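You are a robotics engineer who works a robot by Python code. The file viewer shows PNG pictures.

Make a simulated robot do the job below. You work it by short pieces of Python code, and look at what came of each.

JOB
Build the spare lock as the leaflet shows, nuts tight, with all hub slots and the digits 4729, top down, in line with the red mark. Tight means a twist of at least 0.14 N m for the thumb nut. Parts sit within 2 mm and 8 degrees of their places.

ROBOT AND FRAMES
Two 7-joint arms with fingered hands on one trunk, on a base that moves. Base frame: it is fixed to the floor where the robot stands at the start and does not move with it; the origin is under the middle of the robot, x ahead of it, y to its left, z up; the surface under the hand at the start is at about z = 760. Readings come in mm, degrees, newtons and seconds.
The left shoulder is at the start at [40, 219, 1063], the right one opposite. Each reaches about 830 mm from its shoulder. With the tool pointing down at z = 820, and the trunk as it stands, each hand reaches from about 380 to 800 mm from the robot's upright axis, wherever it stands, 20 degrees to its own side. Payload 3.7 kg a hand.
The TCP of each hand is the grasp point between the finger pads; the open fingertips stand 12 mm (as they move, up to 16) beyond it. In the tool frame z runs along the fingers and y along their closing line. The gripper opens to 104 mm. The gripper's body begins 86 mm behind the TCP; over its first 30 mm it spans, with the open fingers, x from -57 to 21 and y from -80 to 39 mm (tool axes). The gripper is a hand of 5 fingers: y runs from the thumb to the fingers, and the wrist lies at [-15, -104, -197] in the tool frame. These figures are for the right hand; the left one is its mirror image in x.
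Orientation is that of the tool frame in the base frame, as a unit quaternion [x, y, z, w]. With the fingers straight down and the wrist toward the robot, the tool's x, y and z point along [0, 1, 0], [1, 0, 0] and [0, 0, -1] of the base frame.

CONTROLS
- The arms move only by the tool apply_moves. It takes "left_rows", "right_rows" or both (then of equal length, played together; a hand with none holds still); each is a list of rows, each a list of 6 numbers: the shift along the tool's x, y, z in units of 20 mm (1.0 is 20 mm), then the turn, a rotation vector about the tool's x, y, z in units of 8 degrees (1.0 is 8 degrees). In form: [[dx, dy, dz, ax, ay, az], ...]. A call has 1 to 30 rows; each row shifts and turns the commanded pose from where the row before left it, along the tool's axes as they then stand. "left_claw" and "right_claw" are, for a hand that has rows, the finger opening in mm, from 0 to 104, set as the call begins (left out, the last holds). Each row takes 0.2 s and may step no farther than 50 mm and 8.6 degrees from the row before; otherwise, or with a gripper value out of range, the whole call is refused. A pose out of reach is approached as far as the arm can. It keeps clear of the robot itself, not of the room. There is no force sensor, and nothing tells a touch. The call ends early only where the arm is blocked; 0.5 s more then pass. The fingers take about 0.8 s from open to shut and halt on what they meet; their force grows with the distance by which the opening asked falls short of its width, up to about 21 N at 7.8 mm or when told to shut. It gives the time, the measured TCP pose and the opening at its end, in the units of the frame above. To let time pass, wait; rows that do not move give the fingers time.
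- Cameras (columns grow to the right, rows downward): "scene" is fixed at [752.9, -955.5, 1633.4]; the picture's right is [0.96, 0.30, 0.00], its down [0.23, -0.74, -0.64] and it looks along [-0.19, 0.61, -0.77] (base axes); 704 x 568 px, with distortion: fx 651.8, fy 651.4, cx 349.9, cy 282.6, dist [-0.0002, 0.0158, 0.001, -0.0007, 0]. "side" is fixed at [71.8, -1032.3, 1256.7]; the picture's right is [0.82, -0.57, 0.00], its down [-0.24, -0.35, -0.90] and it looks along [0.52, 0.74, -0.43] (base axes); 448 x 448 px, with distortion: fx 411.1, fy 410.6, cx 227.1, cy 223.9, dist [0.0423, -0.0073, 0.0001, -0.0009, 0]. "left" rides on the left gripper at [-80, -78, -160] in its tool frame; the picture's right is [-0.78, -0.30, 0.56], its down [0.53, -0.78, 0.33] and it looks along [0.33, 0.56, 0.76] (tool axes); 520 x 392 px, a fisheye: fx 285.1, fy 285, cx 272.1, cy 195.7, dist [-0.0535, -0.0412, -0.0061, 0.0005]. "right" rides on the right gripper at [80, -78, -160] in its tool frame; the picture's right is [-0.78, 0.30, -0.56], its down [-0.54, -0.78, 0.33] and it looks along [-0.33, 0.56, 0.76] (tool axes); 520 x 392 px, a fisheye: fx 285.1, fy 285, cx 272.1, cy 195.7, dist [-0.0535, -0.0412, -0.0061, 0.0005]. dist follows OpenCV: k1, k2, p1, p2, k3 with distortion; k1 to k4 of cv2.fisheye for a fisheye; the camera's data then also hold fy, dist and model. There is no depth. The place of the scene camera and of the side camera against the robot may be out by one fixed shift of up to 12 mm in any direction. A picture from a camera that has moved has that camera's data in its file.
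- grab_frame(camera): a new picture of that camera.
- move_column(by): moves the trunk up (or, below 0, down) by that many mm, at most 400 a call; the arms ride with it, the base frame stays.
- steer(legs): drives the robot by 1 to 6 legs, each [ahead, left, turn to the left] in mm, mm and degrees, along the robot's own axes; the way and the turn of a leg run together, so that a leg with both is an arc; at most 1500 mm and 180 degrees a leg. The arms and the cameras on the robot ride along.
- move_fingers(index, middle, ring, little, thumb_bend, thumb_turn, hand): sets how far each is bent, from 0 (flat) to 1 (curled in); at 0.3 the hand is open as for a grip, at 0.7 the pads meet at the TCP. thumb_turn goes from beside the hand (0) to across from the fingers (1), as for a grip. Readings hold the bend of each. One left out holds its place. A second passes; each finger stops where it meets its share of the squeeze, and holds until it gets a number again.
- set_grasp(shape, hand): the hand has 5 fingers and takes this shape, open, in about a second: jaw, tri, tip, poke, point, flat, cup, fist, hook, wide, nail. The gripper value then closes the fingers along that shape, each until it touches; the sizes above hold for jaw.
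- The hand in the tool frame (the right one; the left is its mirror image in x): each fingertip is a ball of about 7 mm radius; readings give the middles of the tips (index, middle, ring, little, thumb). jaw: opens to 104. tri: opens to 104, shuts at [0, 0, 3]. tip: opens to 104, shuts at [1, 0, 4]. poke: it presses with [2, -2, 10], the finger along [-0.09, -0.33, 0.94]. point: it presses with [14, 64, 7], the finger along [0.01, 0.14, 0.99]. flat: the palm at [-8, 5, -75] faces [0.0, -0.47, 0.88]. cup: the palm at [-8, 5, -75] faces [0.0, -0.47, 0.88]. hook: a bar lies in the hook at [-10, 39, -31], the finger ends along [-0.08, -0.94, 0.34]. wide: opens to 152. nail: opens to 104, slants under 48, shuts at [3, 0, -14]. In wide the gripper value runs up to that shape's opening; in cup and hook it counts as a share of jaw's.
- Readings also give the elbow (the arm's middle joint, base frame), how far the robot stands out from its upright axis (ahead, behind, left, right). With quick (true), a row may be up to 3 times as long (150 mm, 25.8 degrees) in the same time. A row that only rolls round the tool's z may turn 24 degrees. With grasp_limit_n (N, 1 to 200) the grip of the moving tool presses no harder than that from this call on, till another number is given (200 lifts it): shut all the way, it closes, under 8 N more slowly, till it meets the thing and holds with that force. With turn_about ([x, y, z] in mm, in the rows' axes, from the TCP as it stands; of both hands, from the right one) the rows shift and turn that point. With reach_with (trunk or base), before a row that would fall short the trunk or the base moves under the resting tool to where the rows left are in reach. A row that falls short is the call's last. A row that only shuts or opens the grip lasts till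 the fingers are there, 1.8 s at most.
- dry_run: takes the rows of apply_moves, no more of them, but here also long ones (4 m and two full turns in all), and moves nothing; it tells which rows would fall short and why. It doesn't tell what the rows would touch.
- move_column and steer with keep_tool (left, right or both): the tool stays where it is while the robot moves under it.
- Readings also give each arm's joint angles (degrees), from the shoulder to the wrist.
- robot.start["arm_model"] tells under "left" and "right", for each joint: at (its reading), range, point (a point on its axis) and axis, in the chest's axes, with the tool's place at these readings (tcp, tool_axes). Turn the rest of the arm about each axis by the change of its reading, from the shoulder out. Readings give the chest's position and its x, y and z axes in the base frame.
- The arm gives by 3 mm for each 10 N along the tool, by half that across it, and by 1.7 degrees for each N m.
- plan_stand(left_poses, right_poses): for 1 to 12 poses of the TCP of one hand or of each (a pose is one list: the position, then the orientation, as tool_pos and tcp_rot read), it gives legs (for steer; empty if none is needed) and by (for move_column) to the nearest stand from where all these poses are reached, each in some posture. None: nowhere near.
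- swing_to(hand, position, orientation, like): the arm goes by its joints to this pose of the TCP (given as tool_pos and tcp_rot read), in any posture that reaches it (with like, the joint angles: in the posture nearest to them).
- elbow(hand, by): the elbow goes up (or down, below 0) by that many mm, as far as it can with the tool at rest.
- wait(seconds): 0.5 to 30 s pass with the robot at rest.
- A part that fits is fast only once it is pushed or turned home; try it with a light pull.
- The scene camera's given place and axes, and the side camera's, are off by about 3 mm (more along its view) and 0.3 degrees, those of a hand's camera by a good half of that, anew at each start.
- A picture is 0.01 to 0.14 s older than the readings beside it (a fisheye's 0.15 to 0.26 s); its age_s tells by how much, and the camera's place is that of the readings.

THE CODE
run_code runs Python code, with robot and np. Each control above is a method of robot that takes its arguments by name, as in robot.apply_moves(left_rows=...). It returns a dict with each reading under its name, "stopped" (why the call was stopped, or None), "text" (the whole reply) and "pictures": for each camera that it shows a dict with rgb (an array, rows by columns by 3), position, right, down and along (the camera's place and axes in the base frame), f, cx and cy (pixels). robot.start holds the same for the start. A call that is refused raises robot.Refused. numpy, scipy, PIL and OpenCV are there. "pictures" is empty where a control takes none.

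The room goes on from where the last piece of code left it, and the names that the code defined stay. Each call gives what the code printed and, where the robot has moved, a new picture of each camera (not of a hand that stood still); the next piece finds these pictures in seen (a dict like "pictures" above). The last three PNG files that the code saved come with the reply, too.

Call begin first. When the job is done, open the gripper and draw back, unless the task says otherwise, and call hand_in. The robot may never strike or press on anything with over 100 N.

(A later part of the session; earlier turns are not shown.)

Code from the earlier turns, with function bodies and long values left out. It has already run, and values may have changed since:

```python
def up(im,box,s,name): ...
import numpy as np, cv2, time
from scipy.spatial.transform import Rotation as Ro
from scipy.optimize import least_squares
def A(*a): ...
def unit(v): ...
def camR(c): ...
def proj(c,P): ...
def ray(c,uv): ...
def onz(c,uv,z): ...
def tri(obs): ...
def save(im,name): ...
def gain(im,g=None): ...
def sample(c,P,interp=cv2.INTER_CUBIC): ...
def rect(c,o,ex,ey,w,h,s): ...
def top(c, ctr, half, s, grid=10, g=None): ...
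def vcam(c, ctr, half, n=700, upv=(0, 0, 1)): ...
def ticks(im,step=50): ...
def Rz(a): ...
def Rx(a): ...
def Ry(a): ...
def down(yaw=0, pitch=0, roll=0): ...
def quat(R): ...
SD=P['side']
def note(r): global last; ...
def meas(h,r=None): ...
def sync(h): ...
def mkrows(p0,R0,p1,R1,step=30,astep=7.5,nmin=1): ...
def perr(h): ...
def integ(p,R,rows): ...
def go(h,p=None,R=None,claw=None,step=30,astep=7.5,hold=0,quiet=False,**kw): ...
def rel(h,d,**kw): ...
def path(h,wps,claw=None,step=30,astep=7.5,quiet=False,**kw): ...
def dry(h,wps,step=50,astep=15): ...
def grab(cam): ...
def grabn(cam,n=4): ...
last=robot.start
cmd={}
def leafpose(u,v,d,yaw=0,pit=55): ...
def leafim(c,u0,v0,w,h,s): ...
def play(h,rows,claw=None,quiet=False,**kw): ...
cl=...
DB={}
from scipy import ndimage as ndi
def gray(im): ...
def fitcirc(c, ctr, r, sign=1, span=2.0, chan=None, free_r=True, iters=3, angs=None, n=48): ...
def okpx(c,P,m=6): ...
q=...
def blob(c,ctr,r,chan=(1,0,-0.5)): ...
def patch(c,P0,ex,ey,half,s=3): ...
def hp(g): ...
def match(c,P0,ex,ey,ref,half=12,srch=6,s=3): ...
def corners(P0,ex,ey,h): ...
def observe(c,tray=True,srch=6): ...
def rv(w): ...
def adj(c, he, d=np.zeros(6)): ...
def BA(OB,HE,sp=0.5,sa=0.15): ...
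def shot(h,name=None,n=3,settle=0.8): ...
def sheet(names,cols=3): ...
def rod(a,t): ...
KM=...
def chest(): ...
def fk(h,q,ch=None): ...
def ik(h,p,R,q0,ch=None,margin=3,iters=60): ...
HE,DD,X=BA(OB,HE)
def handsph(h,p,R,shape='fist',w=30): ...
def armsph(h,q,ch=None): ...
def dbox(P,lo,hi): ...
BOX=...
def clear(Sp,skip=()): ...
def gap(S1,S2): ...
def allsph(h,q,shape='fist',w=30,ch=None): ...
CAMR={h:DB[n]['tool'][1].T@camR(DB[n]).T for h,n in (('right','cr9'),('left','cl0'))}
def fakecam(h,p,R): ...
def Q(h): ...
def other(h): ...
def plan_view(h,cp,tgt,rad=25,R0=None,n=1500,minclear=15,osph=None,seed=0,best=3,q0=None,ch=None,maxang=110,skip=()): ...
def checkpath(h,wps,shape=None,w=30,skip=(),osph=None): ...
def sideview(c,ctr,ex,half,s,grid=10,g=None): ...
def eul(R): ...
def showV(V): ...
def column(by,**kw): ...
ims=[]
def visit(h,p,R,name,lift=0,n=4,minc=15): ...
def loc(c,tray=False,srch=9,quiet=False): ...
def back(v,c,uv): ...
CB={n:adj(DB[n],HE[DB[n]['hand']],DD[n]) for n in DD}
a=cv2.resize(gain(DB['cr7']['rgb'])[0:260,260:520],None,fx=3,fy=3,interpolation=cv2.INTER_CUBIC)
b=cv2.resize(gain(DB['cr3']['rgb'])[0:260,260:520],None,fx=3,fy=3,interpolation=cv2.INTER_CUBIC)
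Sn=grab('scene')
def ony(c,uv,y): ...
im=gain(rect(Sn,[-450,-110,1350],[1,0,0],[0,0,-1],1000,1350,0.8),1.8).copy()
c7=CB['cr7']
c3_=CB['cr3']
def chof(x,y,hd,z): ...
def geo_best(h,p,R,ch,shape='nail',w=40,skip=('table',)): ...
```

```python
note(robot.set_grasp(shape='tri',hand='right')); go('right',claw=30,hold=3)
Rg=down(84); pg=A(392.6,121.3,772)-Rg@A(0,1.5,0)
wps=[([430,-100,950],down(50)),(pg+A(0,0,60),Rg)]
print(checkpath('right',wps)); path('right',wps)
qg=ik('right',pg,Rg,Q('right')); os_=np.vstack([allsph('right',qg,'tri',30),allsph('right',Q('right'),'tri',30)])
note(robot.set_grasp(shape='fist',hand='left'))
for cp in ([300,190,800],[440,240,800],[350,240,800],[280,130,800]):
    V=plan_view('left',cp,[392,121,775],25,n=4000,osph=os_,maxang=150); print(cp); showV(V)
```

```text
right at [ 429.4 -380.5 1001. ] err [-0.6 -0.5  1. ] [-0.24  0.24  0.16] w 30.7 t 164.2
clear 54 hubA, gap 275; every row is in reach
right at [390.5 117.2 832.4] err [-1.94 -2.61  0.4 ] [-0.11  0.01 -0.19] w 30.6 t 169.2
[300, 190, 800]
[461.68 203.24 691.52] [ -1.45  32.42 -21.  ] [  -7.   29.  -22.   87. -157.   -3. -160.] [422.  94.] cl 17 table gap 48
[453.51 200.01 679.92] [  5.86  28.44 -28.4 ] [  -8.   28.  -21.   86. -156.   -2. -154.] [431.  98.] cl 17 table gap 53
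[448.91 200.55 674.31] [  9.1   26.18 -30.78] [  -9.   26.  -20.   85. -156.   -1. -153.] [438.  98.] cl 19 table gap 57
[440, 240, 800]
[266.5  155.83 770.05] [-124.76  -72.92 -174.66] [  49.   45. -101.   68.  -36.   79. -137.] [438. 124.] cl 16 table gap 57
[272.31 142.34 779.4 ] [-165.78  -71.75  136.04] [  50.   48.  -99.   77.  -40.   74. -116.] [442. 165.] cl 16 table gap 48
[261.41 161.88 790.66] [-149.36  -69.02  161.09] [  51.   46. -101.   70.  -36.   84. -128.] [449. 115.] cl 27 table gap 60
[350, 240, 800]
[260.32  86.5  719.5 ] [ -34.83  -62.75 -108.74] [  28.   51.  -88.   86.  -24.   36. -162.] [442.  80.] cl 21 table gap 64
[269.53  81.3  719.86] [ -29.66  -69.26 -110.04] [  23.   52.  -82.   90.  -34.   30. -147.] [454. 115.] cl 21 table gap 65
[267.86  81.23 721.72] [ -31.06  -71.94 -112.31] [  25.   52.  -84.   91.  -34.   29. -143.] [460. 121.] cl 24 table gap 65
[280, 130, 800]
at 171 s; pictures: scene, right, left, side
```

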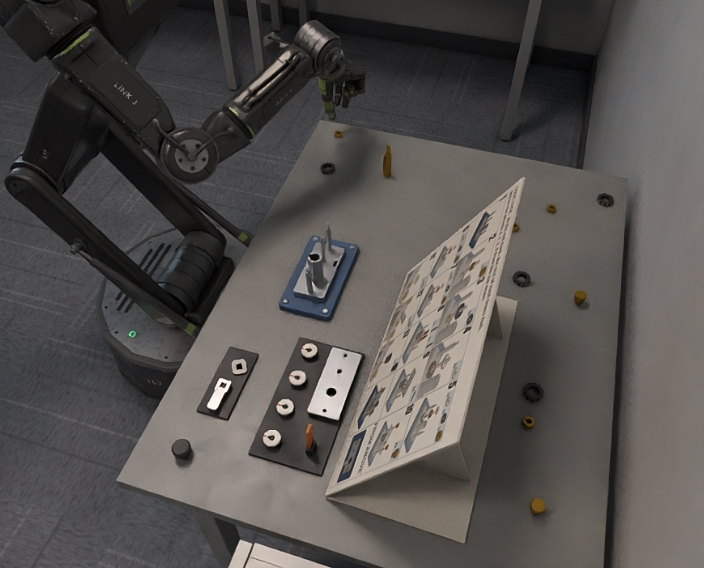

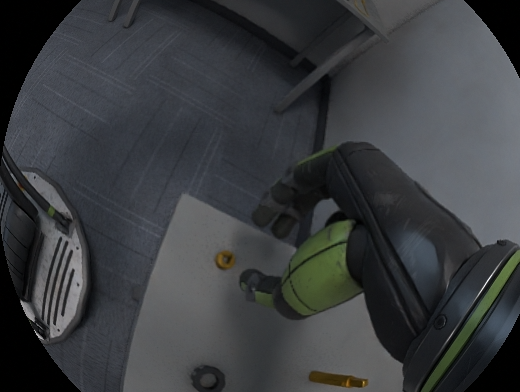

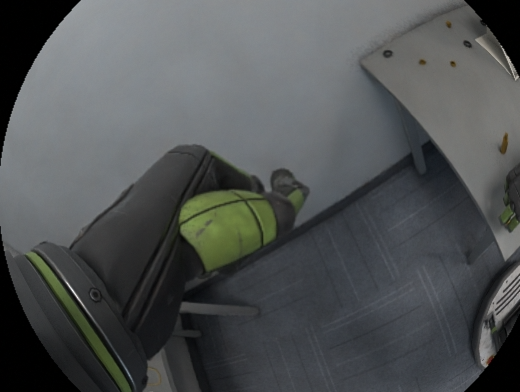

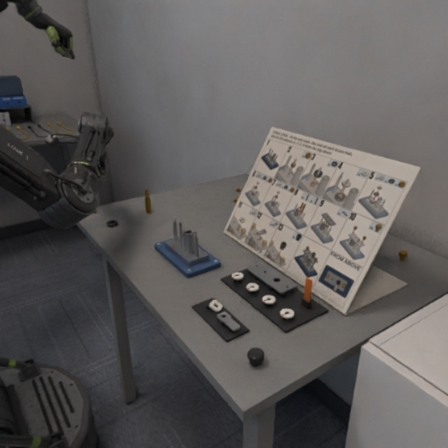

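```python
Ro_=down(0,32,-21)
wps=[([455,330,900],Ro_),([455,280,700],None),([458,218,695],None)]
print(checkpath('left',wps)); path('left',wps)
lib3=r'''
def fingercaps(c):
    # capsules of the right hand's fingers in the base frame
    p,R=c['tool']; T=c['tips']; caps=[]; sh=c.get('shape','tri')
    def add(a,b,r): caps.append((p+R@A(a),p+R@A(b),r))
    if sh=='nail':
        t=T[4]; add(t,t+A(0,-24,-6),8); add(t+A(0,-24,-6),t+A(0,-24,-40),12)
        t=T[0]; add(t,t+A(0,19,-3),7.5); add(t+A(0,19,-3),t+A(0,35,-23),9)
    else:
        t=T[4]; add(t,t+A(0,-11,-19),8.3); add(t+A(0,-11,-19),t+A(2,-16,-55),12.5)
        for i in ((0,1) if sh=='tri' else (0,)):
            t=T[i]; add(t,t+A(0,10,-13),7.7); add(t+A(0,10,-13),t+A(0,18,-38),9)
    return caps
def occluded(c,P,caps,grow=0.6):
    o=c['position']; m=np.zeros(len(P),bool); d=P-o; L=np.linalg.norm(d,axis=1); d=d/L[:,None]
    for a,b,r in caps:
        for t in np.linspace(0,1,max(2,int(np.linalg.norm(b-a)/2))):
            s=a+(b-a)*t-o; al=d@s; m|=((s@s-al*al)<(r+grow)**2)&(al<L+2)
    return m
def poly(n,r,z,ph=0,k=4,ins=0.18):
    # points, outward normals and tangents on a regular polygon with apothem r; first face looks along ph
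    P=[];N=[];T=[]; hw=r*np.tan(np.pi/n)
    for i in range(n):
        a=np.radians(ph)+2*np.pi*i/n; nn=A(np.cos(a),np.sin(a),0); tt=A(-np.sin(a),np.cos(a),0)
        for s in (np.linspace(-1+ins*2,1-ins*2,k) if k>1 else [0]): P.append(nn*r+tt*hw*s+A(0,0,z)); N.append(nn); T.append(tt)
    return A(P),A(N),A(T)
def prism_edges(cl,n,r,z0,z1,k=3,inner=False,all_top=False):
    # cl: camera place in the part's frame. gives the outline edges (P,T,N-out)
    out=[]
    Pt,N,T=poly(n,r,z1,k=k); Pb,_,_=poly(n,r,z0,k=k); front=((cl-Pt)*N).sum(1)>0
    if inner:
        if cl[2]>z1: out.append((Pt,T,-N))
        return out
    mt=(~front|all_top) if cl[2]>z1 else front
    mb=front if cl[2]>z0 else ~front
    out.append((Pt[mt],T[mt],N[mt]*(~front[mt])[:,None]*1.0+A(0,0,1.0))); out.append((Pb[mb],T[mb],N[mb]*1.0*(front[mb])[:,None]+A(0,0,-1.0)))
    a=np.pi/n+2*np.pi*np.arange(n)/n; V=np.stack([np.cos(a),np.sin(a),0*a],1)*r/np.cos(np.pi/n); f=front.reshape(n,-1)[:,0]
    for i in range(n):
        if f[i]!=f[(i+1)%n]:
            zs=np.linspace(z0+1,z1-1,max(2,int((z1-z0)/1.5))); out.append((V[i]+zs[:,None]*A(0,0,1),np.tile(A(0,0,1),(len(zs),1)),np.tile(unit(V[i]),(len(zs),1))))
    return out
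def seg(a,b,nrm,k=4,ins=0.15):
    a=A(a); b=A(b); t=np.linspace(ins,1-ins,k)[:,None]; return (a+(b-a)*t,np.tile(unit(b-a),(k,1)),np.tile(A(nrm),(k,1)))
def cat(E): return [np.vstack([e[i] for e in E]) for i in range(3)]
def bilin(im,uv): return cv2.remap(im,uv[...,0].astype(np.float32),uv[...,1].astype(np.float32),cv2.INTER_CUBIC,borderMode=cv2.BORDER_REPLICATE)
def posemat(x): return A(x[:3]),rv(A(x[4],x[5],0))@Rz(x[3])
def fit(cams,model,x0,sig,caps=(),spans=(3,2,1.5,1.2),feat=None,quiet=False):
    # x = x,y,z,yaw,tilt x,tilt y. feat: rgb->scalar that is larger on the part, else any edge
    x=A(x0).copy(); x0=A(x0); sig=A(sig)
    ims=[(c['rgb'].astype(np.float32) if feat is None else feat(c['rgb'].astype(np.float32))) for c in cams]
    for span in spans:
        p,R=posemat(x); obs=[]
        for c,im in zip(cams,ims):
            P,T,N=cat(model(R.T@(c['position']-p))); W=p+P@R.T
            keep=~occluded(c,W,list(caps)+list(c.get('caps',[]))); P,T,N,W=P[keep],T[keep],N[keep],W[keep]
            if len(P)==0: obs.append(None); continue
            uv=proj(c,W); t=proj(c,W+0.1*T@R.T)-uv; t/=np.linalg.norm(t,axis=1,keepdims=True)+1e-9; nn=np.stack([-t[:,1],t[:,0]],1)
            nn*=np.where((nn*(proj(c,W+0.1*N@R.T)-uv)).sum(1)<0,-1,1)[:,None]
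            s=np.arange(-span-1,span+1.01,0.125)
            g=np.mean([bilin(im,uv[:,None]+nn[:,None]*s[None,:,None]+t[:,None]*o) for o in (-0.7,0,0.7)],0)
            g=ndi.gaussian_filter1d(g,3.5,axis=1,order=1,mode='nearest')*8
            g=np.linalg.norm(g,axis=2) if feat is None else -g
            g=g[:,8:-8]; s=s[8:-8]; k=(g*np.exp(-0.5*(s/(1.5*span))**2)).argmax(1); st=g[np.arange(len(k)),k].clip(0)
            w=np.minimum(st/(np.percentile(st,65)+1e-6),1)*((k>0)&(k<len(s)-1))
            obs.append((c,P,nn,uv+nn*s[k][:,None],w))
        def f(y):
            p,R=posemat(y); r=[]
            for o in obs:
                if o is None: continue
                c,P,nn,u,w=o; e=((proj(c,p+P@R.T)-u)*nn).sum(1)/0.3
                r.append(w*np.sign(e)*np.sqrt(2*np.log1p(e*e/2))*0.7)
            return np.concatenate(r+[(y-x0)/sig])
        so=least_squares(f,x,x_scale=np.minimum(sig,1)); x=so.x
    sd=np.sqrt(np.diag(np.linalg.inv(so.jac.T@so.jac)))
    if not quiet: print('fit',x,'sd',sd,'res %.2f'%np.sqrt(np.mean(so.fun[:-6]**2)),'n',[0 if o is None else int((o[4]>.3).sum()) for o in obs])
    return x
def overlay(c,items,ctr,half,n=600,caps=(),g=None,upv=(0,0,1)):
    v=vcam(c,ctr,half,n,upv); im=gain(v['rgb'],g).copy()
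    for it in items:
        model,x=it[:2]; col=it[2] if len(it)>2 else (0,255,255)
        p,R=posemat(x); P,T,N=cat(model(R.T@(c['position']-p))); W=p+P@R.T; oc=occluded(c,W,caps)
        for u,o in zip(proj(v,W),oc): cv2.circle(im,(int(round(u[0]*8)),int(round(u[1]*8))),10,(255,0,255) if o else col,-1,cv2.LINE_AA,3)
    return im
def yellow(im): return (im[...,0]*0.6+im[...,1]*0.4-im[...,2])/(im.mean(-1)+25)*100
def hub_out(cl): return prism_edges(cl,10,HUB['r'],0,HUB['h'])
def hub_in(cl):
    h=HUB['h']; P,N,T=poly(20,HUB['b'],h,k=1); m=~((P[:,0]>0)&(abs(P[:,1])<HUB['sw']+.3))
    return [(P[m],T[m],-N[m]),seg([3.9,HUB['sw'],h],[HUB['sr'],HUB['sw'],h],[0,-1,0],3),seg([3.9,-HUB['sw'],h],[HUB['sr'],-HUB['sw'],h],[0,1,0],3),seg([HUB['sr'],-HUB['sw'],h],[HUB['sr'],HUB['sw'],h],[-1,0,0],3)]
def hub_all(cl): return hub_out(cl)+hub_in(cl)
def wheel_all(cl): return prism_edges(cl,10,WH['r'],0,WH['h'],k=4,all_top=True)+prism_edges(cl,10,WH['b'],0,WH['h'],k=2,inner=True)
def wheel_out(cl): return prism_edges(cl,10,WH['r'],0,WH['h'],k=4)
def shot(h,name=None,n=3,settle=0.8):
    note(robot.wait(seconds=settle))
    c=grabn(h,n); c['hand']=h; c['tips']=A(last[h+'_fingertips']); c['shape']=last[h+'_shape']
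    R=camR(c).T@CAMR[h].T; c['tool']=(meas(h)[0],R)
    if name: DB[name]=c
    return c
def cal(c): return adj(c,HE[c['hand']])
'''
open('lib3.py','w').write(lib3); exec(lib3)
CAMR={h:Ro.from_matrix([c['tool'][1].T@camR(c).T for c in DB.values() if c['hand']==h]).mean().as_matrix() for h in ('left','right')}
HUB=dict(r=8.0,h=9.0,b=4.0,sw=1.6,sr=6.8); WH=dict(r=14.5,h=8,b=8.4)
cr=cal(shot('right','h0')); cl=cal(shot('left','h0l'))
ims=[]
for c in (cal(DB['n2']),cal(DB['n3']),cr,cl):
    x=fit([c],hub_out,[392.6,121.3,760,48,0,0],[3,3,.01,.01,.01,.01],feat=yellow,spans=(5,3,2,1.5))
    ims.append(overlay(c,[(hub_all,x)],x[:3]+A(0,0,4),14,500))
save(np.vstack([np.hstack(ims[:2]),np.hstack(ims[2:])]),'a.png')
```

```text
clear 32 table, gap 84; left hand would fall short: row 6, 7, 8, 9, 10, 11, 12, 13 (row 6: joint 3, 5 at its end (1 is at the shoulder); short by 45.0 mm and 7.0 degrees; another posture of the arm reaches the last pose; with reach_with the robot looks for a place from which the rows are in reach)
!! ['left hand out of reach, approached as far as the arm can: row 8 (row 8: joint 3, 5 at its end (1 is at the shoulder); short by 16.0 mm and 2.0 degrees)']
STOPPED None
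left at [451.1 342.4 946. ] err [ -6.9 124.4 251. ] [3.59 5.89 0.96]
Traceback (most recent call last):
  File "code31", line 4, in <module>
    print(checkpath('left',wps)); path('left',wps)
                                  ~~~~^^^^^^^^^^^^
  File "code7", line 12, in play
    print('STOPPED',r['stopped']); print(h,'at',meas(h)[0],'err',*perr(h)); sync(h); raise RuntimeError('stopped')
                                                                                     ^^^^^^^^^^^^^^^^^^^^^^^^^^^^^
RuntimeError: stopped
at 173 s; pictures: scene, left, side
```

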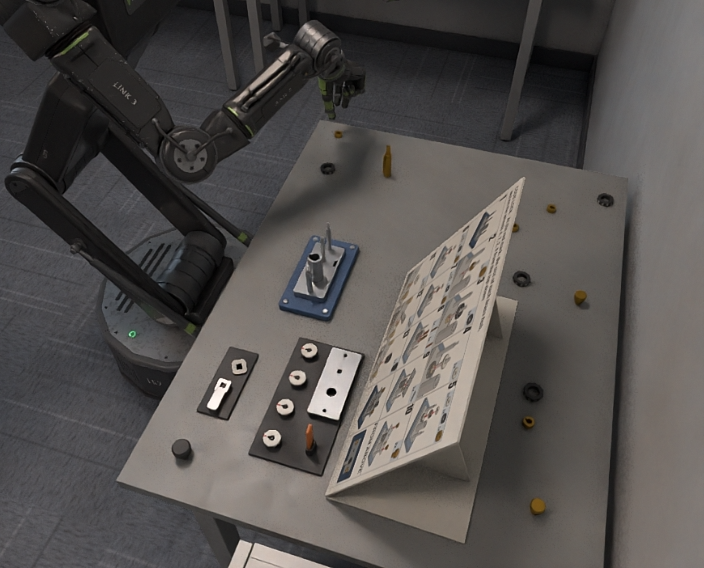

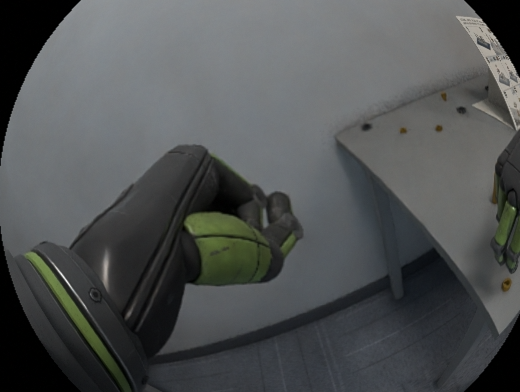

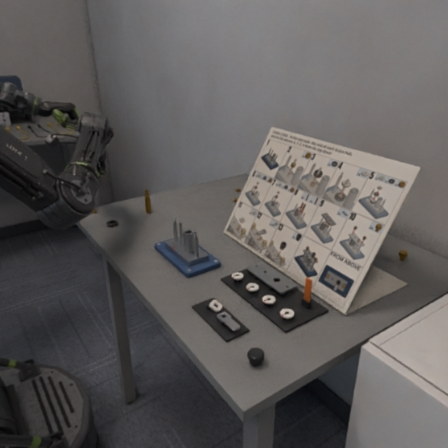

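```python
def spath(h,wps,minc=10,ming=15,skip=(),w=30,**kw):
    t=checkpath(h,wps,skip=skip,w=w)
    cl_=float(t.split()[1]); gp=float(t.split('gap ')[1].split(';')[0])
    if 'every row' not in t or cl_<minc or gp<ming: raise RuntimeError('path refused: '+t)
    if not kw.get('quiet'): print(t)
    return path(h,wps,**kw)
def swing(h,p,R,like=None):
    a=dict(hand=h,position=[float(x) for x in p],orientation=quat(R))
    if like is not None: a['like']=[float(x) for x in like]
    r=note(robot.swing_to(**a)); note(robot.wait(seconds=0.6))
    if r['stopped']: print('STOPPED',r['stopped']); sync(h); raise RuntimeError('swing')
    cmd[h]=(A(p),R); print(h,'swung',meas(h)[0],*perr(h),last[h+'_joint angles'],last[h+'_elbow'])
print(Q('left'))
Ro_=down(0,32,-21)
spath('left',[([451,500,1000],None)])
q=ik('left',A(455,480,950),Ro_,[20,40,-10,90,20,0,20]); print(q)
swing('left',[455,480,950],Ro_,q)
print(checkpath('left',[([455,280,700],None),([458,218,695],None)]))
```

```text
[ 121.5   96.7 -144.9  122.2 -165.1   14.8  -99.4]
Traceback (most recent call last):
  File "code32", line 16, in <module>
    spath('left',[([451,500,1000],None)])
    ~~~~~^^^^^^^^^^^^^^^^^^^^^^^^^^^^^^^^
  File "code32", line 5, in spath
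    if 'every row' not in t or cl_<minc or gp<ming: raise RuntimeError('path refused: '+t)
                                                    ^^^^^^^^^^^^^^^^^^^^^^^^^^^^^^^^^^^^^^
RuntimeError: path refused: clear 273 table, gap 199; left hand would fall short: row 2, 3, 4 (row 2: joint 7 at its end (1 is at the shoulder); short by 9.0 mm and 0.0 degrees; another posture of the arm reaches the last pose; with reach_with the robot looks for a place from which the rows are in reach)
at 173 s; pictures: scene, side
```

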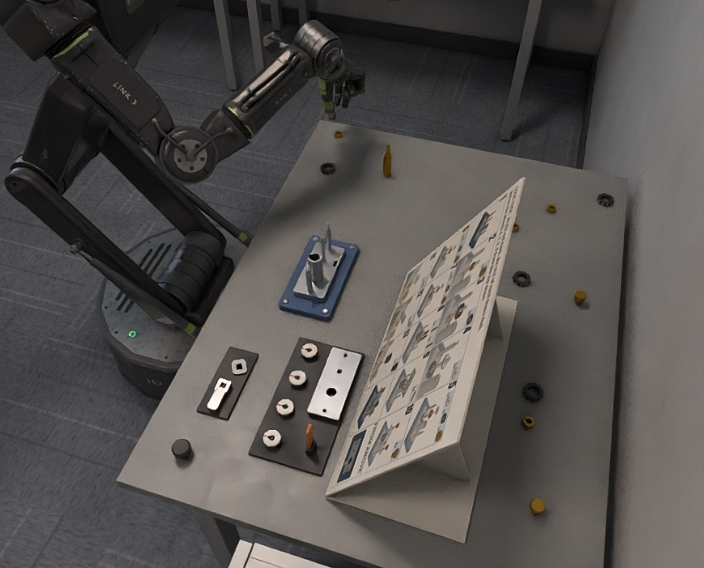

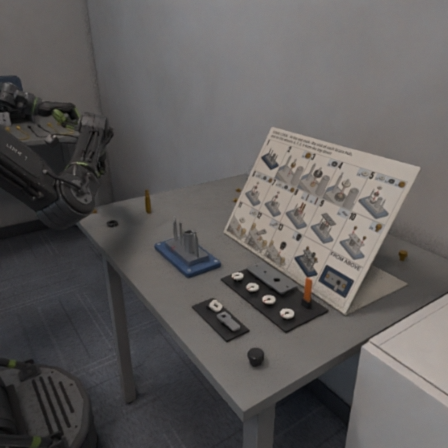

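```python
print(last['left_elbow'])
r=note(robot.elbow(hand='left',by=-350)); print(r['stopped'],Q('left'),last['left_elbow'],*perr('left'))
print([l for l in r['text'].split('\n') if 'elbow' in l])
print(checkpath('left',[([455,330,900],Ro_),([455,280,700],None),([458,218,695],None)]))
```

```text
[26.2, 535.9, 1158.9]
None [ 121.4   96.8 -144.8  122.3 -165.    14.9  -99.4] [25.6, 534.7, 1161.2] [-0.1  0.   0.2] [0. 0. 0.]
['left_elbow: [25.6, 534.7, 1161.2]', 'right_elbow: [241.7, -227.2, 945.3]']
clear 32 table, gap 85; left hand would fall short: row 1, 2, 3, 4, 5, 6, 7, 8 (row 1: joint 3, 5 at its end (1 is at the shoulder); short by 47.0 mm and 7.0 degrees; another posture of the arm reaches the last pose; with reach_with the robot looks for a place from which the rows are in reach)
at 174 s; pictures: scene, side
```

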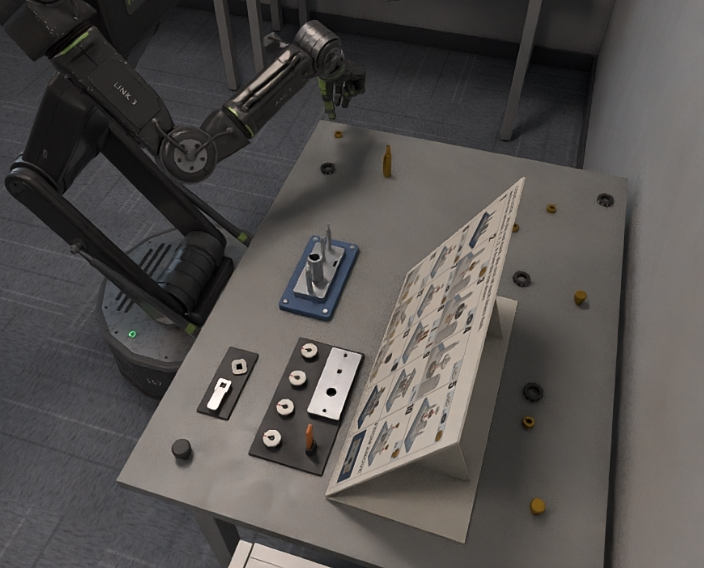

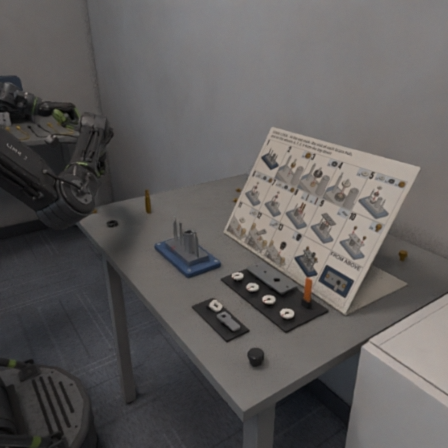

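```python
spath('right',[([400,-80,930],None)])
for q0 in ([10,30,-20,90,-100,20,-100],[10,30,-20,90,20,0,20]):
    q=ik('left',A(455,480,950),Ro_,q0); print(q)
    if q is not None:
        qs=[Q('left')+(q-Q('left'))*t for t in np.linspace(0,1,8)]
        print([fk('left',k)[0].round().tolist() for k in qs], min(clear(allsph('left',k)) for k in qs))
qq=ik('left',A(455,480,950),Ro_,[10,30,-20,90,-100,20,-100])
swing('left',[455,480,950],Ro_,qq)
print(checkpath('left',[([455,280,700],None),([458,218,695],None)]))
```

```text
clear 61 hubA, gap 192; every row is in reach
right at [399.4 -81.9 929.4] err [-0.6 -1.9 -0.6] [ 0.   -0.   -0.19] w 30.6 t 176.0
None
[-62.92  77.53  42.76  96.42  -7.08  18.68 100.73]
[[451.0, 343.0, 945.0], [462.0, 349.0, 958.0], [486.0, 354.0, 972.0], [508.0, 369.0, 969.0], [512.0, 391.0, 946.0], [496.0, 413.0, 918.0], [472.0, 437.0, 914.0], [455.0, 480.0, 950.0]] (np.float64(249.03158130664883), 'table')
left swung [454.3 479.4 948.7] [-0.7 -0.6 -1.3] [-0.05  0.14  0.13] [22.4, 99.1, -59.5, 96.3, -131.2, -25.3, -123.6] [40.5, 533.7, 1225.0]
clear 32 table, gap 264; every row is in reach
at 180 s; pictures: scene, right, left, side
```

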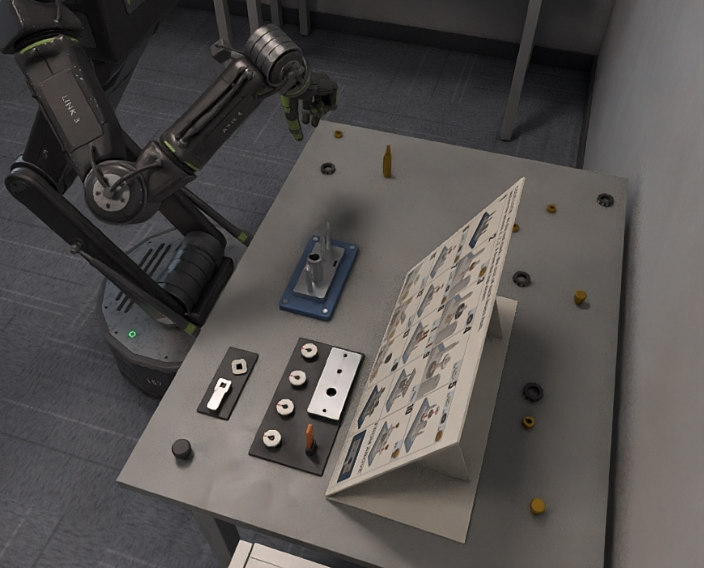

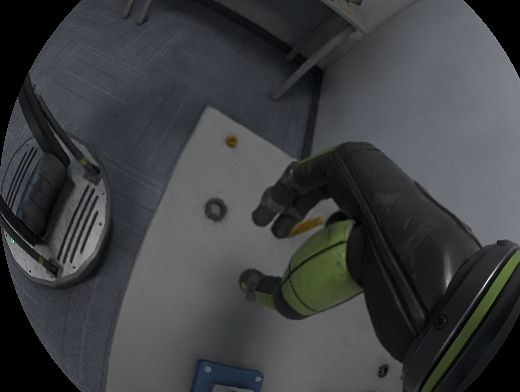

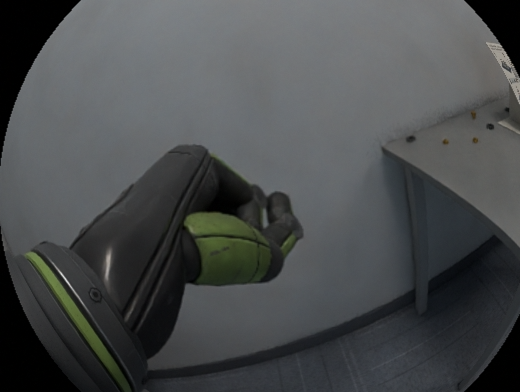

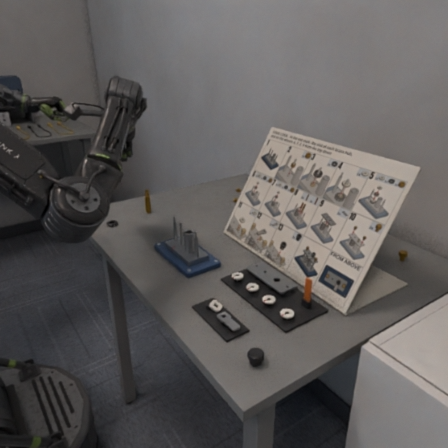

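```python
spath('left',[([455,280,700],None),([458,218,695],None)]); print(Q('left'),last['left_elbow'])
spath('right',[(pg+A(0,0,60),Rg)])
lib3=r'''
def fingercaps(c):
    p,R=c['tool']; T=c['tips']; caps=[]; sh=c.get('shape','tri')
    def add(a,b,r): caps.append((p+R@A(a),p+R@A(b),r))
    if sh=='nail':
        t=T[4]; add(t,t+A(0,-24,-6),8); add(t+A(0,-24,-6),t+A(0,-24,-40),12)
        t=T[0]; add(t,t+A(0,19,-3),7.5); add(t+A(0,19,-3),t+A(0,35,-23),9)
    else:
        t=T[4]; add(t,t+A(0,-11,-19),8.3); add(t+A(0,-11,-19),t+A(2,-16,-55),12.5)
        for i in ((0,1) if sh=='tri' else (0,)):
            t=T[i]; add(t,t+A(0,10,-13),7.7); add(t+A(0,10,-13),t+A(0,18,-38),9)
    return caps
def occluded(c,P,caps,grow=0.6):
    o=c['position']; m=np.zeros(len(P),bool); d=P-o; L=np.linalg.norm(d,axis=1); d=d/L[:,None]
    for a,b,r in caps:
        for t in np.linspace(0,1,max(2,int(np.linalg.norm(b-a)/2))):
            s=a+(b-a)*t-o; al=d@s; m|=((s@s-al*al)<(r+grow)**2)&(al<L+2)
    return m
def poly(n,r,z,ph=0,k=4,ins=0.18):
    P=[];N=[];T=[]; hw=r*np.tan(np.pi/n)
    for i in range(n):
        a=np.radians(ph)+2*np.pi*i/n; nn=A(np.cos(a),np.sin(a),0); tt=A(-np.sin(a),np.cos(a),0)
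        for s in (np.linspace(-1+ins*2,1-ins*2,k) if k>1 else [0]): P.append(nn*r+tt*hw*s+A(0,0,z)); N.append(nn); T.append(tt)
    return A(P),A(N),A(T)
def prism_edges(cl,n,r,z0,z1,k=3,inner=False,all_top=False):
    out=[]
    Pt,N,T=poly(n,r,z1,k=k); Pb,_,_=poly(n,r,z0,k=k); front=((cl-Pt)*N).sum(1)>0
    if inner:
        if cl[2]>z1: out.append((Pt,T,-N))
        return out
    mt=(~front|all_top) if cl[2]>z1 else front
    mb=front if cl[2]>z0 else ~front
    out.append((Pt[mt],T[mt],N[mt]*(~front[mt])[:,None]*1.0+A(0,0,1.0))); out.append((Pb[mb],T[mb],N[mb]*1.0*(front[mb])[:,None]+A(0,0,-1.0)))
    a=np.pi/n+2*np.pi*np.arange(n)/n; V=np.stack([np.cos(a),np.sin(a),0*a],1)*r/np.cos(np.pi/n); f=front.reshape(n,-1)[:,0]
    for i in range(n):
        if f[i]!=f[(i+1)%n]:
            zs=np.linspace(z0+1,z1-1,max(2,int((z1-z0)/1.5))); out.append((V[i]+zs[:,None]*A(0,0,1),np.tile(A(0,0,1),(len(zs),1)),np.tile(unit(V[i]),(len(zs),1))))
    return out
def seg(a,b,nrm,k=4,ins=0.15):
    a=A(a); b=A(b); t=np.linspace(ins,1-ins,k)[:,None]; return (a+(b-a)*t,np.tile(unit(b-a),(k,1)),np.tile(A(nrm),(k,1)))
def cat(E): return [np.vstack([e[i] for e in E]) for i in range(3)]
def bilin(im,uv): return cv2.remap(im,uv[...,0].astype(np.float32),uv[...,1].astype(np.float32),cv2.INTER_CUBIC,borderMode=cv2.BORDER_REPLICATE)
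def posemat(x): return A(x[:3]),rv(A(x[4],x[5],0))@Rz(x[3])
def fit(cams,model,x0,sig,caps=(),spans=(3,2,1.5,1.2),feat=None,quiet=False):
    x=A(x0).copy(); x0=A(x0); sig=A(sig)
    ims=[(c['rgb'].astype(np.float32) if feat is None else feat(c['rgb'].astype(np.float32)).astype(np.float32)) for c in cams]
    for span in spans:
        p,R=posemat(x); obs=[]
        for c,im in zip(cams,ims):
            P,T,N=cat(model(R.T@(c['position']-p))); W=p+P@R.T
            keep=~occluded(c,W,list(caps)+list(c.get('caps',[]))); P,T,N,W=P[keep],T[keep],N[keep],W[keep]
            if len(P)==0: obs.append(None); continue
            uv=proj(c,W); t=proj(c,W+0.1*T@R.T)-uv; t/=np.linalg.norm(t,axis=1,keepdims=True)+1e-9; nn=np.stack([-t[:,1],t[:,0]],1)
            nn*=np.where((nn*(proj(c,W+0.1*N@R.T)-uv)).sum(1)<0,-1,1)[:,None]
            s=np.arange(-span-1,span+1.01,0.125)
            g=np.mean([bilin(im,uv[:,None]+nn[:,None]*s[None,:,None]+t[:,None]*o) for o in (-0.7,0,0.7)],0)
            g=ndi.gaussian_filter1d(g,3.5,axis=1,order=1,mode='nearest')*8
            g=np.linalg.norm(g,axis=2) if feat is None else -g
            g=g[:,8:-8]; s=s[8:-8]; k=(g*np.exp(-0.5*(s/(1.5*span))**2)).argmax(1); st=g[np.arange(len(k)),k].clip(0)
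            w=np.minimum(st/(np.percentile(st,65)+1e-6),1)*((k>0)&(k<len(s)-1))
            obs.append((c,P,nn,uv+nn*s[k][:,None],w))
        def f(y):
            p,R=posemat(y); r=[]
            for o in obs:
                if o is None: continue
                c,P,nn,u,w=o; e=((proj(c,p+P@R.T)-u)*nn).sum(1)/0.3
                r.append(w*np.sign(e)*np.sqrt(2*np.log1p(e*e/2))*0.7)
            return np.concatenate(r+[(y-x0)/sig])
        so=least_squares(f,x,x_scale=np.minimum(sig,1)); x=so.x
    sd=np.sqrt(np.diag(np.linalg.inv(so.jac.T@so.jac)))
    fit.res=np.sqrt(np.mean(so.fun[:-6]**2))
    if not quiet: print('fit',x,'sd',sd,'res %.2f'%fit.res,'n',[0 if o is None else int((o[4]>.3).sum()) for o in obs])
    return x
def overlay(c,items,ctr,half,n=600,caps=(),g=None,upv=(0,0,1)):
    v=vcam(c,ctr,half,n,upv); im=gain(v['rgb'],g).copy()
    for it in items:
        model,x=it[:2]; col=it[2] if len(it)>2 else (0,255,255)
        p,R=posemat(x); P,T,N=cat(model(R.T@(c['position']-p))); W=p+P@R.T; oc=occluded(c,W,caps)
        for u,o in zip(proj(v,W),oc): cv2.circle(im,(int(round(u[0]*8)),int(round(u[1]*8))),10,(255,0,255) if o else col,-1,cv2.LINE_AA,3)
    return im
def yellow(im): return (im[...,0]*0.6+im[...,1]*0.4-im[...,2])/(im.mean(-1)+25)*100
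def hub_out(cl): return prism_edges(cl,10,HUB['r'],0,HUB['h'])
def hub_in(cl):
    h=HUB['h']; P,N,T=poly(20,HUB['b'],h,k=1); m=~((P[:,0]>0)&(abs(P[:,1])<HUB['sw']+.3))
    return [(P[m],T[m],-N[m]),seg([3.9,HUB['sw'],h],[HUB['sr'],HUB['sw'],h],[0,-1,0],3),seg([3.9,-HUB['sw'],h],[HUB['sr'],-HUB['sw'],h],[0,1,0],3),seg([HUB['sr'],-HUB['sw'],h],[HUB['sr'],HUB['sw'],h],[-1,0,0],3)]
def hub_all(cl): return hub_out(cl)+hub_in(cl)
def wheel_all(cl): return prism_edges(cl,10,WH['r'],0,WH['h'],k=4,all_top=True)+prism_edges(cl,10,WH['b'],0,WH['h'],k=2,inner=True)
def wheel_out(cl): return prism_edges(cl,10,WH['r'],0,WH['h'],k=4)
def shot(h,name=None,n=3,settle=0.8):
    note(robot.wait(seconds=settle))
    c=grabn(h,n); c['hand']=h; c['tips']=A(last[h+'_fingertips']); c['shape']=last[h+'_shape']
    R=camR(c).T@CAMR[h].T; c['tool']=(meas(h)[0],R)
    if name: DB[name]=c
    return c
def cal(c): return adj(c,HE[c['hand']])
def grid2(ims,cols=2):
    ims=list(ims)
    while len(ims)%cols: ims.append(ims[0]*0)
    return np.vstack([np.hstack(ims[i:i+cols]) for i in range(0,len(ims),cols)])
'''
open('lib3.py','w').write(lib3); exec(lib3)
CAMR={h:Ro.from_matrix([c['tool'][1].T@camR(c).T for c in DB.values() if c['hand']==h]).mean().as_matrix() for h in ('left','right')}
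HUB=dict(r=8.0,h=9.0,b=4.0,sw=1.6,sr=6.8); WH=dict(r=14.5,h=8,b=8.4)
cr=cal(shot('right','h0')); cl=cal(shot('left','h0l'))
ims=[]
for c in (cal(DB['n2']),cal(DB['n3']),cr,cl):
    x=fit([c],hub_out,[392.6,121.3,760,48,0,0],[3,3,.01,.01,.01,.01],feat=yellow,spans=(5,3,2,1.5))
    ims.append(overlay(c,[(hub_all,x)],x[:3]+A(0,0,4),14,500))
save(grid2(ims),'a.png')
```

```text
clear 32 table, gap 264; every row is in reach
left at [458.8 217.6 697.5] err [ 0.8 -0.4  2.5] [-0.01 -0.08 -0.07] w 0.1 t 184.4
[  -8.8   31.2  -20.9   88.4 -140.8   -2.4 -173.6] [20.8, 377.2, 910.6]
clear 54 hubA, gap 84; every row is in reach
right at [392.9 119.5 831.7] err [ 0.46 -0.31 -0.3 ] [-0.34  0.13 -0.19] w 30.6 t 186.5
fit [392.55 121.37 760.    48.    -0.    -0.  ] sd [0.06 0.06 0.01 0.01 0.01 0.01] res 0.39 n [42]
fit [393.63 123.33 760.    48.    -0.    -0.  ] sd [0.11 0.18 0.01 0.01 0.01 0.01] res 0.55 n [37]
fit [394.56 119.56 760.    48.     0.    -0.  ] sd [0.16 0.13 0.01 0.01 0.01 0.01] res 0.75 n [42]
fit [395.39 118.05 760.    48.     0.     0.  ] sd [0.13 0.13 0.01 0.01 0.01 0.01] res 0.60 n [42]
at 188 s; pictures: scene, right, left, side, a.png
```

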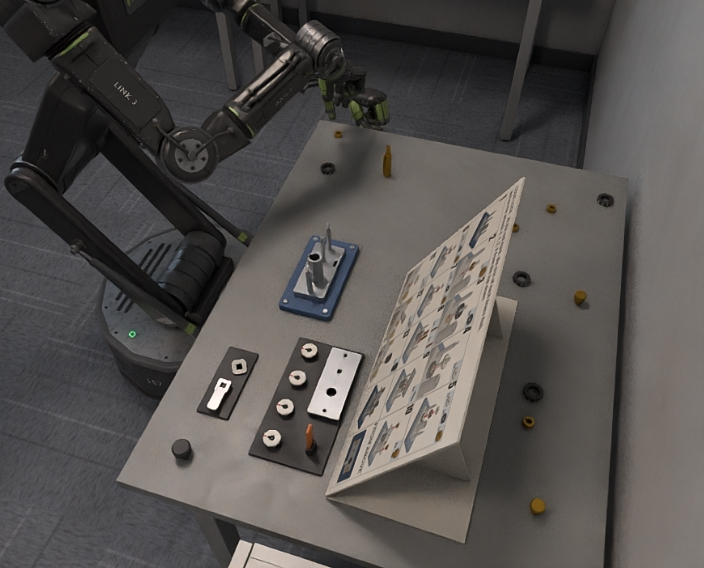

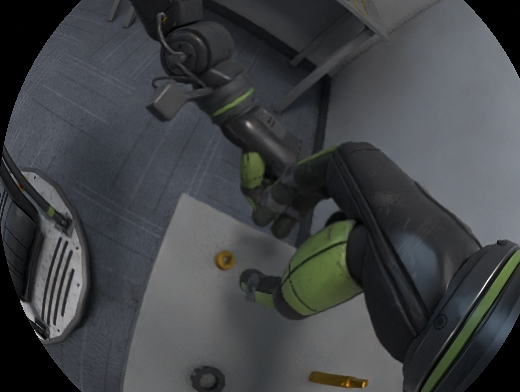

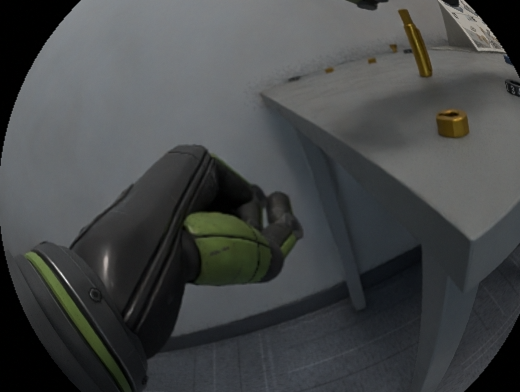

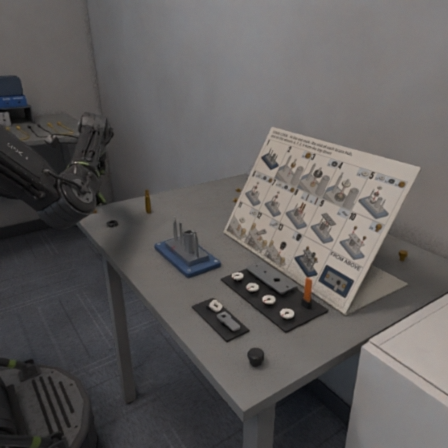

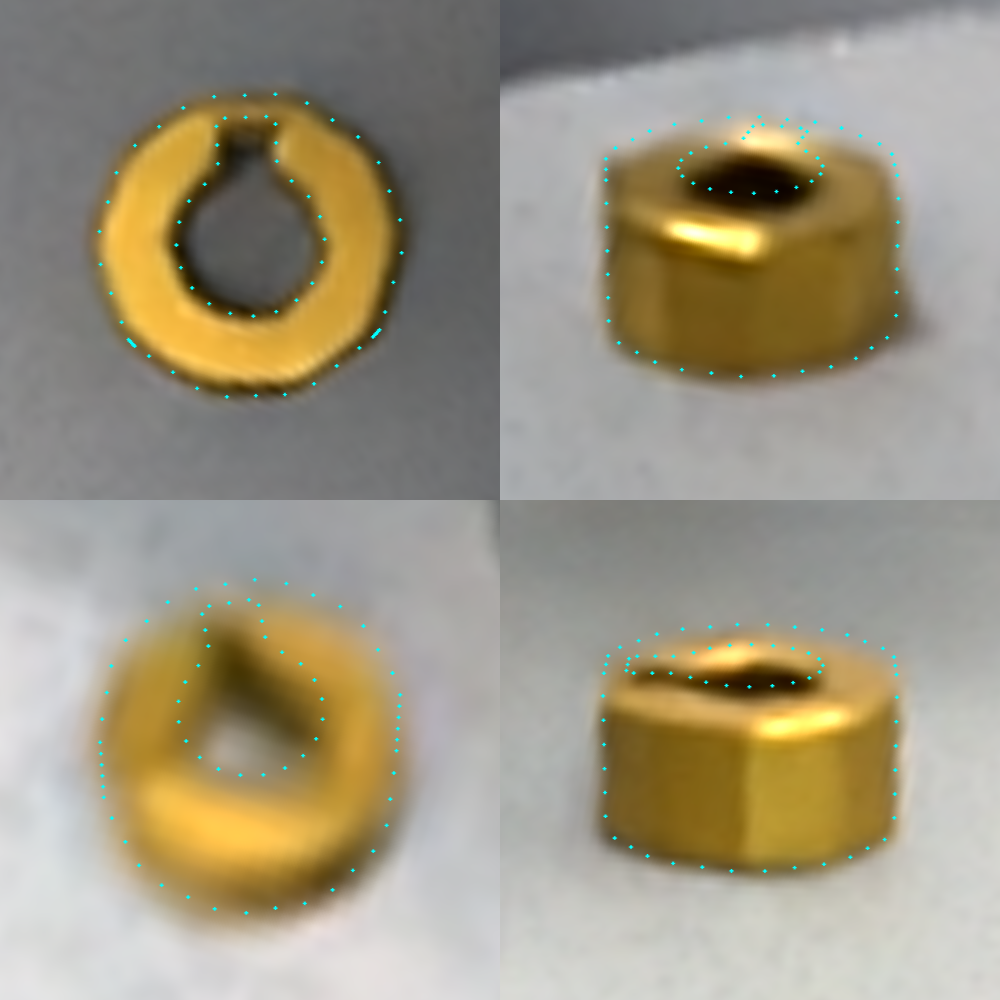

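```python
HUB=dict(r=8.1,h=8.1,b=4.0,sw=1.6,sr=6.8)
def reach(h,p,R=None,tol=0.7,n=2,step=10,quiet=True):
    # go to a pose as the readings give it
    p=A(p); R=cmd[h][1] if R is None else R
    off=reach.off.get(h,np.zeros(3))
    go(h,p-off,R,step=step,quiet=True)
    for i in range(n):
        note(robot.wait(seconds=0.5)); e=meas(h)[0]-p
        if np.linalg.norm(e)<tol: break
        go(h,cmd[h][0]-0.8*e,step=step,quiet=True)
    note(robot.wait(seconds=0.5))
    reach.off[h]=0.7*(meas(h)[0]-cmd[h][0])
    if not quiet: print(h,'reach',meas(h)[0],'miss',meas(h)[0]-p,'cmd off',perr(h)[0])
reach.off={}
for n in ('n2','n3','h0','h0l'): fit([cal(DB[n])],hub_all,[393.5,121,760,48,0,0],[3,3,.01,.01,.01,.01],spans=(3,2,1.5))
xh=A(393.2,120.8,760,48,0,0)
reach('right',xh[:3]+A(0,0,26)-Rg@A(0,1.5,0),quiet=False)
cr=cal(shot('right','h1')); x=fit([cr],hub_all,xh,[3,3,.01,.01,.01,.01],caps=fingercaps(cr))
reach('right',x[:3]+A(0,0,15)-Rg@A(0,1.5,0),quiet=False,step=5)
cr=cal(shot('right','h2')); cl=cal(shot('left','h2l',settle=0.5))
x=fit([cr],hub_all,x,[3,3,.01,.01,.01,.01],caps=fingercaps(cr)); print('in tool',cr['tool'][1].T@(x[:3]-cr['tool'][0]), cr['tips'][[0,1,4]])
def tipsmodel(T):
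    def m(cl):
        out=[]
        for t in T:
            d=unit(cl-t); e1=unit(np.cross(d,[0.1,0.2,1])); e2=np.cross(d,e1); a=np.linspace(0,2*np.pi,24,endpoint=False)[:,None]
            N=np.cos(a)*e1+np.sin(a)*e2; out.append((t+7*N,-np.sin(a)*e1+np.cos(a)*e2,N))
        return out
    return m
def tipsitem(c,idx=(0,1,4)): return (tipsmodel(c['tool'][0]+c['tips'][list(idx)]@c['tool'][1].T),np.zeros(6),(255,80,80))
save(grid2([overlay(c,[(hub_all,x),tipsitem(cr)],x[:3]+A(0,0,8),36,700,g=2.5) for c in (cr,cl)]),'a.png')
```

```text
fit [393.12 122.17 760.    48.     0.    -0.  ] sd [0.07 0.08 0.01 0.01 0.01 0.01] res 0.67 n [55]
fit [393.2  122.58 760.    48.    -0.     0.  ] sd [0.1  0.15 0.01 0.01 0.01 0.01] res 0.62 n [63]
fit [393.85 118.94 760.    48.    -0.    -0.  ] sd [0.1  0.11 0.01 0.01 0.01 0.01] res 0.55 n [65]
fit [394.96 118.48 760.    48.     0.     0.  ] sd [0.12 0.12 0.01 0.01 0.01 0.01] res 0.57 n [57]
right reach [392.7 118.3 786.5] miss [-0.34 -1.01  0.5 ] cmd off [-0.89 -2.78 -0.46]
fit [392.07 120.83 760.    48.    -0.     0.  ] sd [0.12 0.11 0.01 0.01 0.01 0.01] res 0.64 n [57]
right reach [390.9 119.  774.8] miss [-1.01 -0.33 -0.2 ] cmd off [-0.69 -3.06 -1.4 ]
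fit [393.04 121.02 760.    48.    -0.     0.  ] sd [0.09 0.09 0.01 0.01 0.01 0.01] res 0.55 n [59]
in tool [-1.81  2.27 14.79] [[  8.1  21.9   3.6]
 [ -8.4  22.5   4.1]
 [  0.3 -22.3   3.1]]
at 198 s; pictures: scene, right, side, a.png
```

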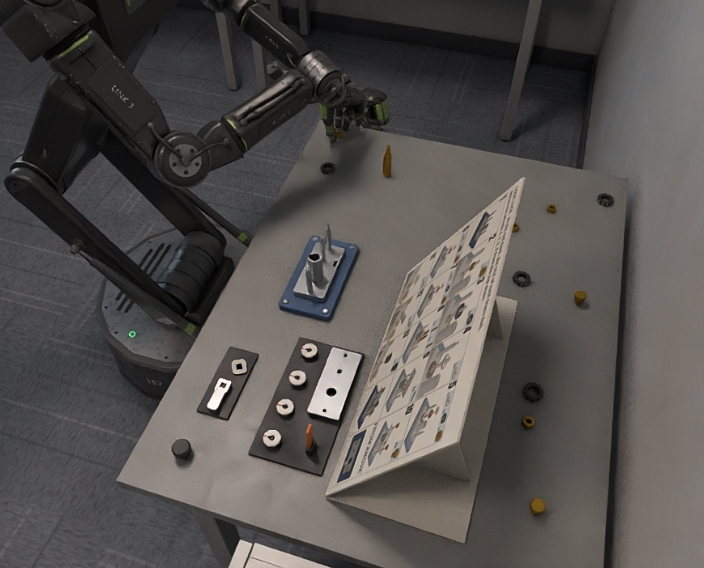

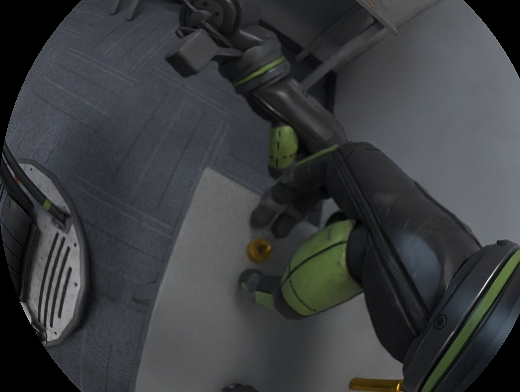

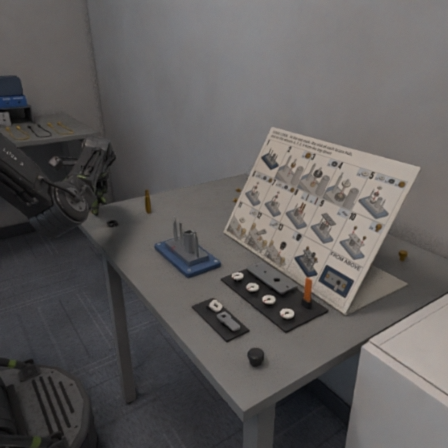

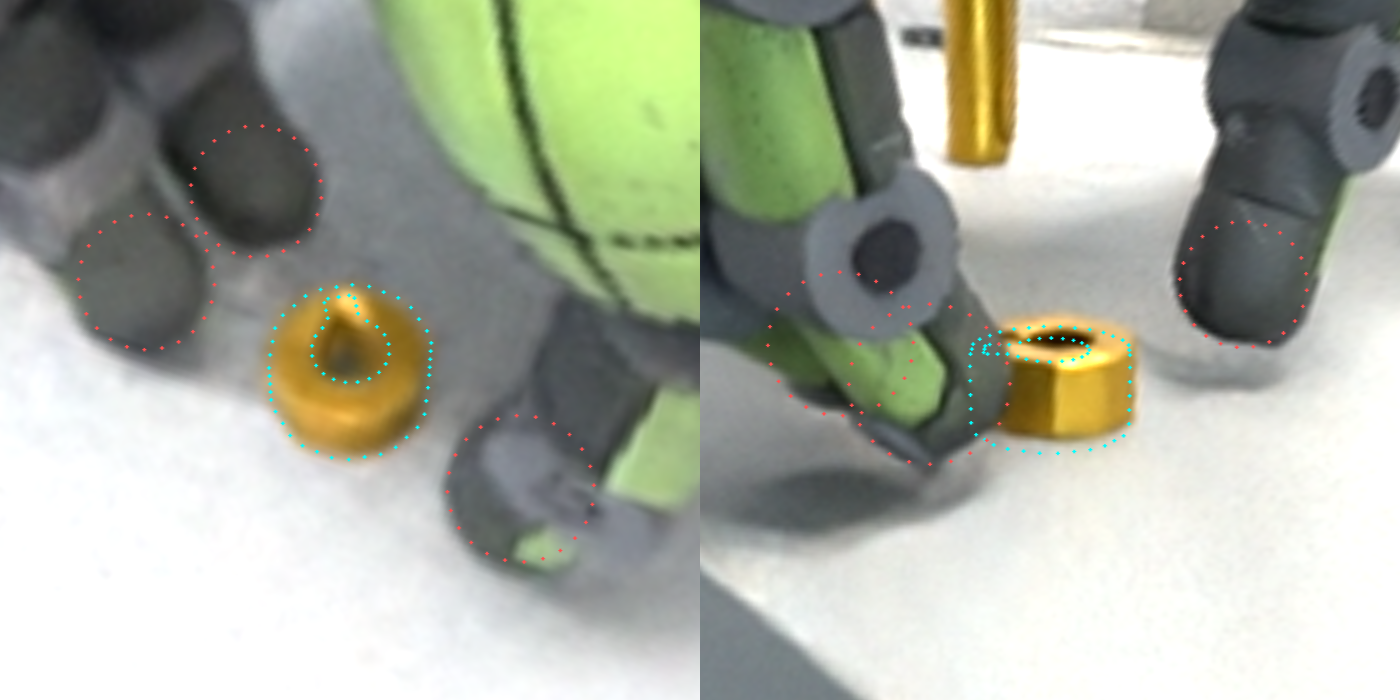

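```python
rel('right',Rg@A(-1.5,0.6,0)+A(0,0,-3.6),step=2)
cr=cal(shot('right','h3')); cl=cal(shot('left','h3l',settle=0.5)); print(cr['tool'][0],cr['tips'][[0,1,4]])
ims=[overlay(c,[tipsitem(cr)],x[:3]+A(0,0,8),30,500,g=2.5) for c in (cr,cl)]
go('right',claw=0,hold=3,grasp_limit_n=5)
cr=cal(shot('right','h4')); cl=cal(shot('left','h4l',settle=0.5)); print(cr['tool'][0],cr['tips'][[0,1,4]],last['right_width'])
ims+=[overlay(c,[tipsitem(cr)],x[:3]+A(0,0,8),30,500,g=2.5) for c in (cr,cl)]
rel('right',[0,0,10],step=4)
cr=cal(shot('right','h5',settle=1.5)); cl=cal(shot('left','h5l',settle=0.5)); print(cr['tool'][0],cr['tips'][[0,1,4]],last['right_width'])
ims+=[overlay(c,[tipsitem(cr)],x[:3]+A(0,0,16),30,500,g=2.5) for c in (cr,cl)]
save(grid2(ims[0::2]+ims[1::2],3),'a.png')
```

```text
right at [392.2 119.9 771.6] err [-0.95 -2.6  -1.  ] [-0.11  0.01 -0.19] w 30.6 t 198.3
[392.3 119.6 771.5] [[  8.1  21.9   3.6]
 [ -6.6  21.5   3.3]
 [  0.3 -22.3   3.1]]
right at [391.9 119.  772.2] err [-1.25 -3.5  -0.4 ] [-0.23  0.01 -0.19] w 5.1 t 200.9
[391.9 118.9 772. ] [[  9.    9.7   4.4]
 [ -8.6  10.2   3.5]
 [  0.5 -14.2   4.4]] 6.1
right at [391.6 120.  780.8] err [-1.55 -2.5  -1.8 ] [-0.23  0.01 -0.19] w 4.8 t 203.3
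[391.7 120.2 781.2] [[ 8.3  2.8  3.1]
 [-8.4  2.8  3.4]
 [ 0.  -4.8  2.8]] 0.0
at 205 s; pictures: scene, right, side, a.png
```

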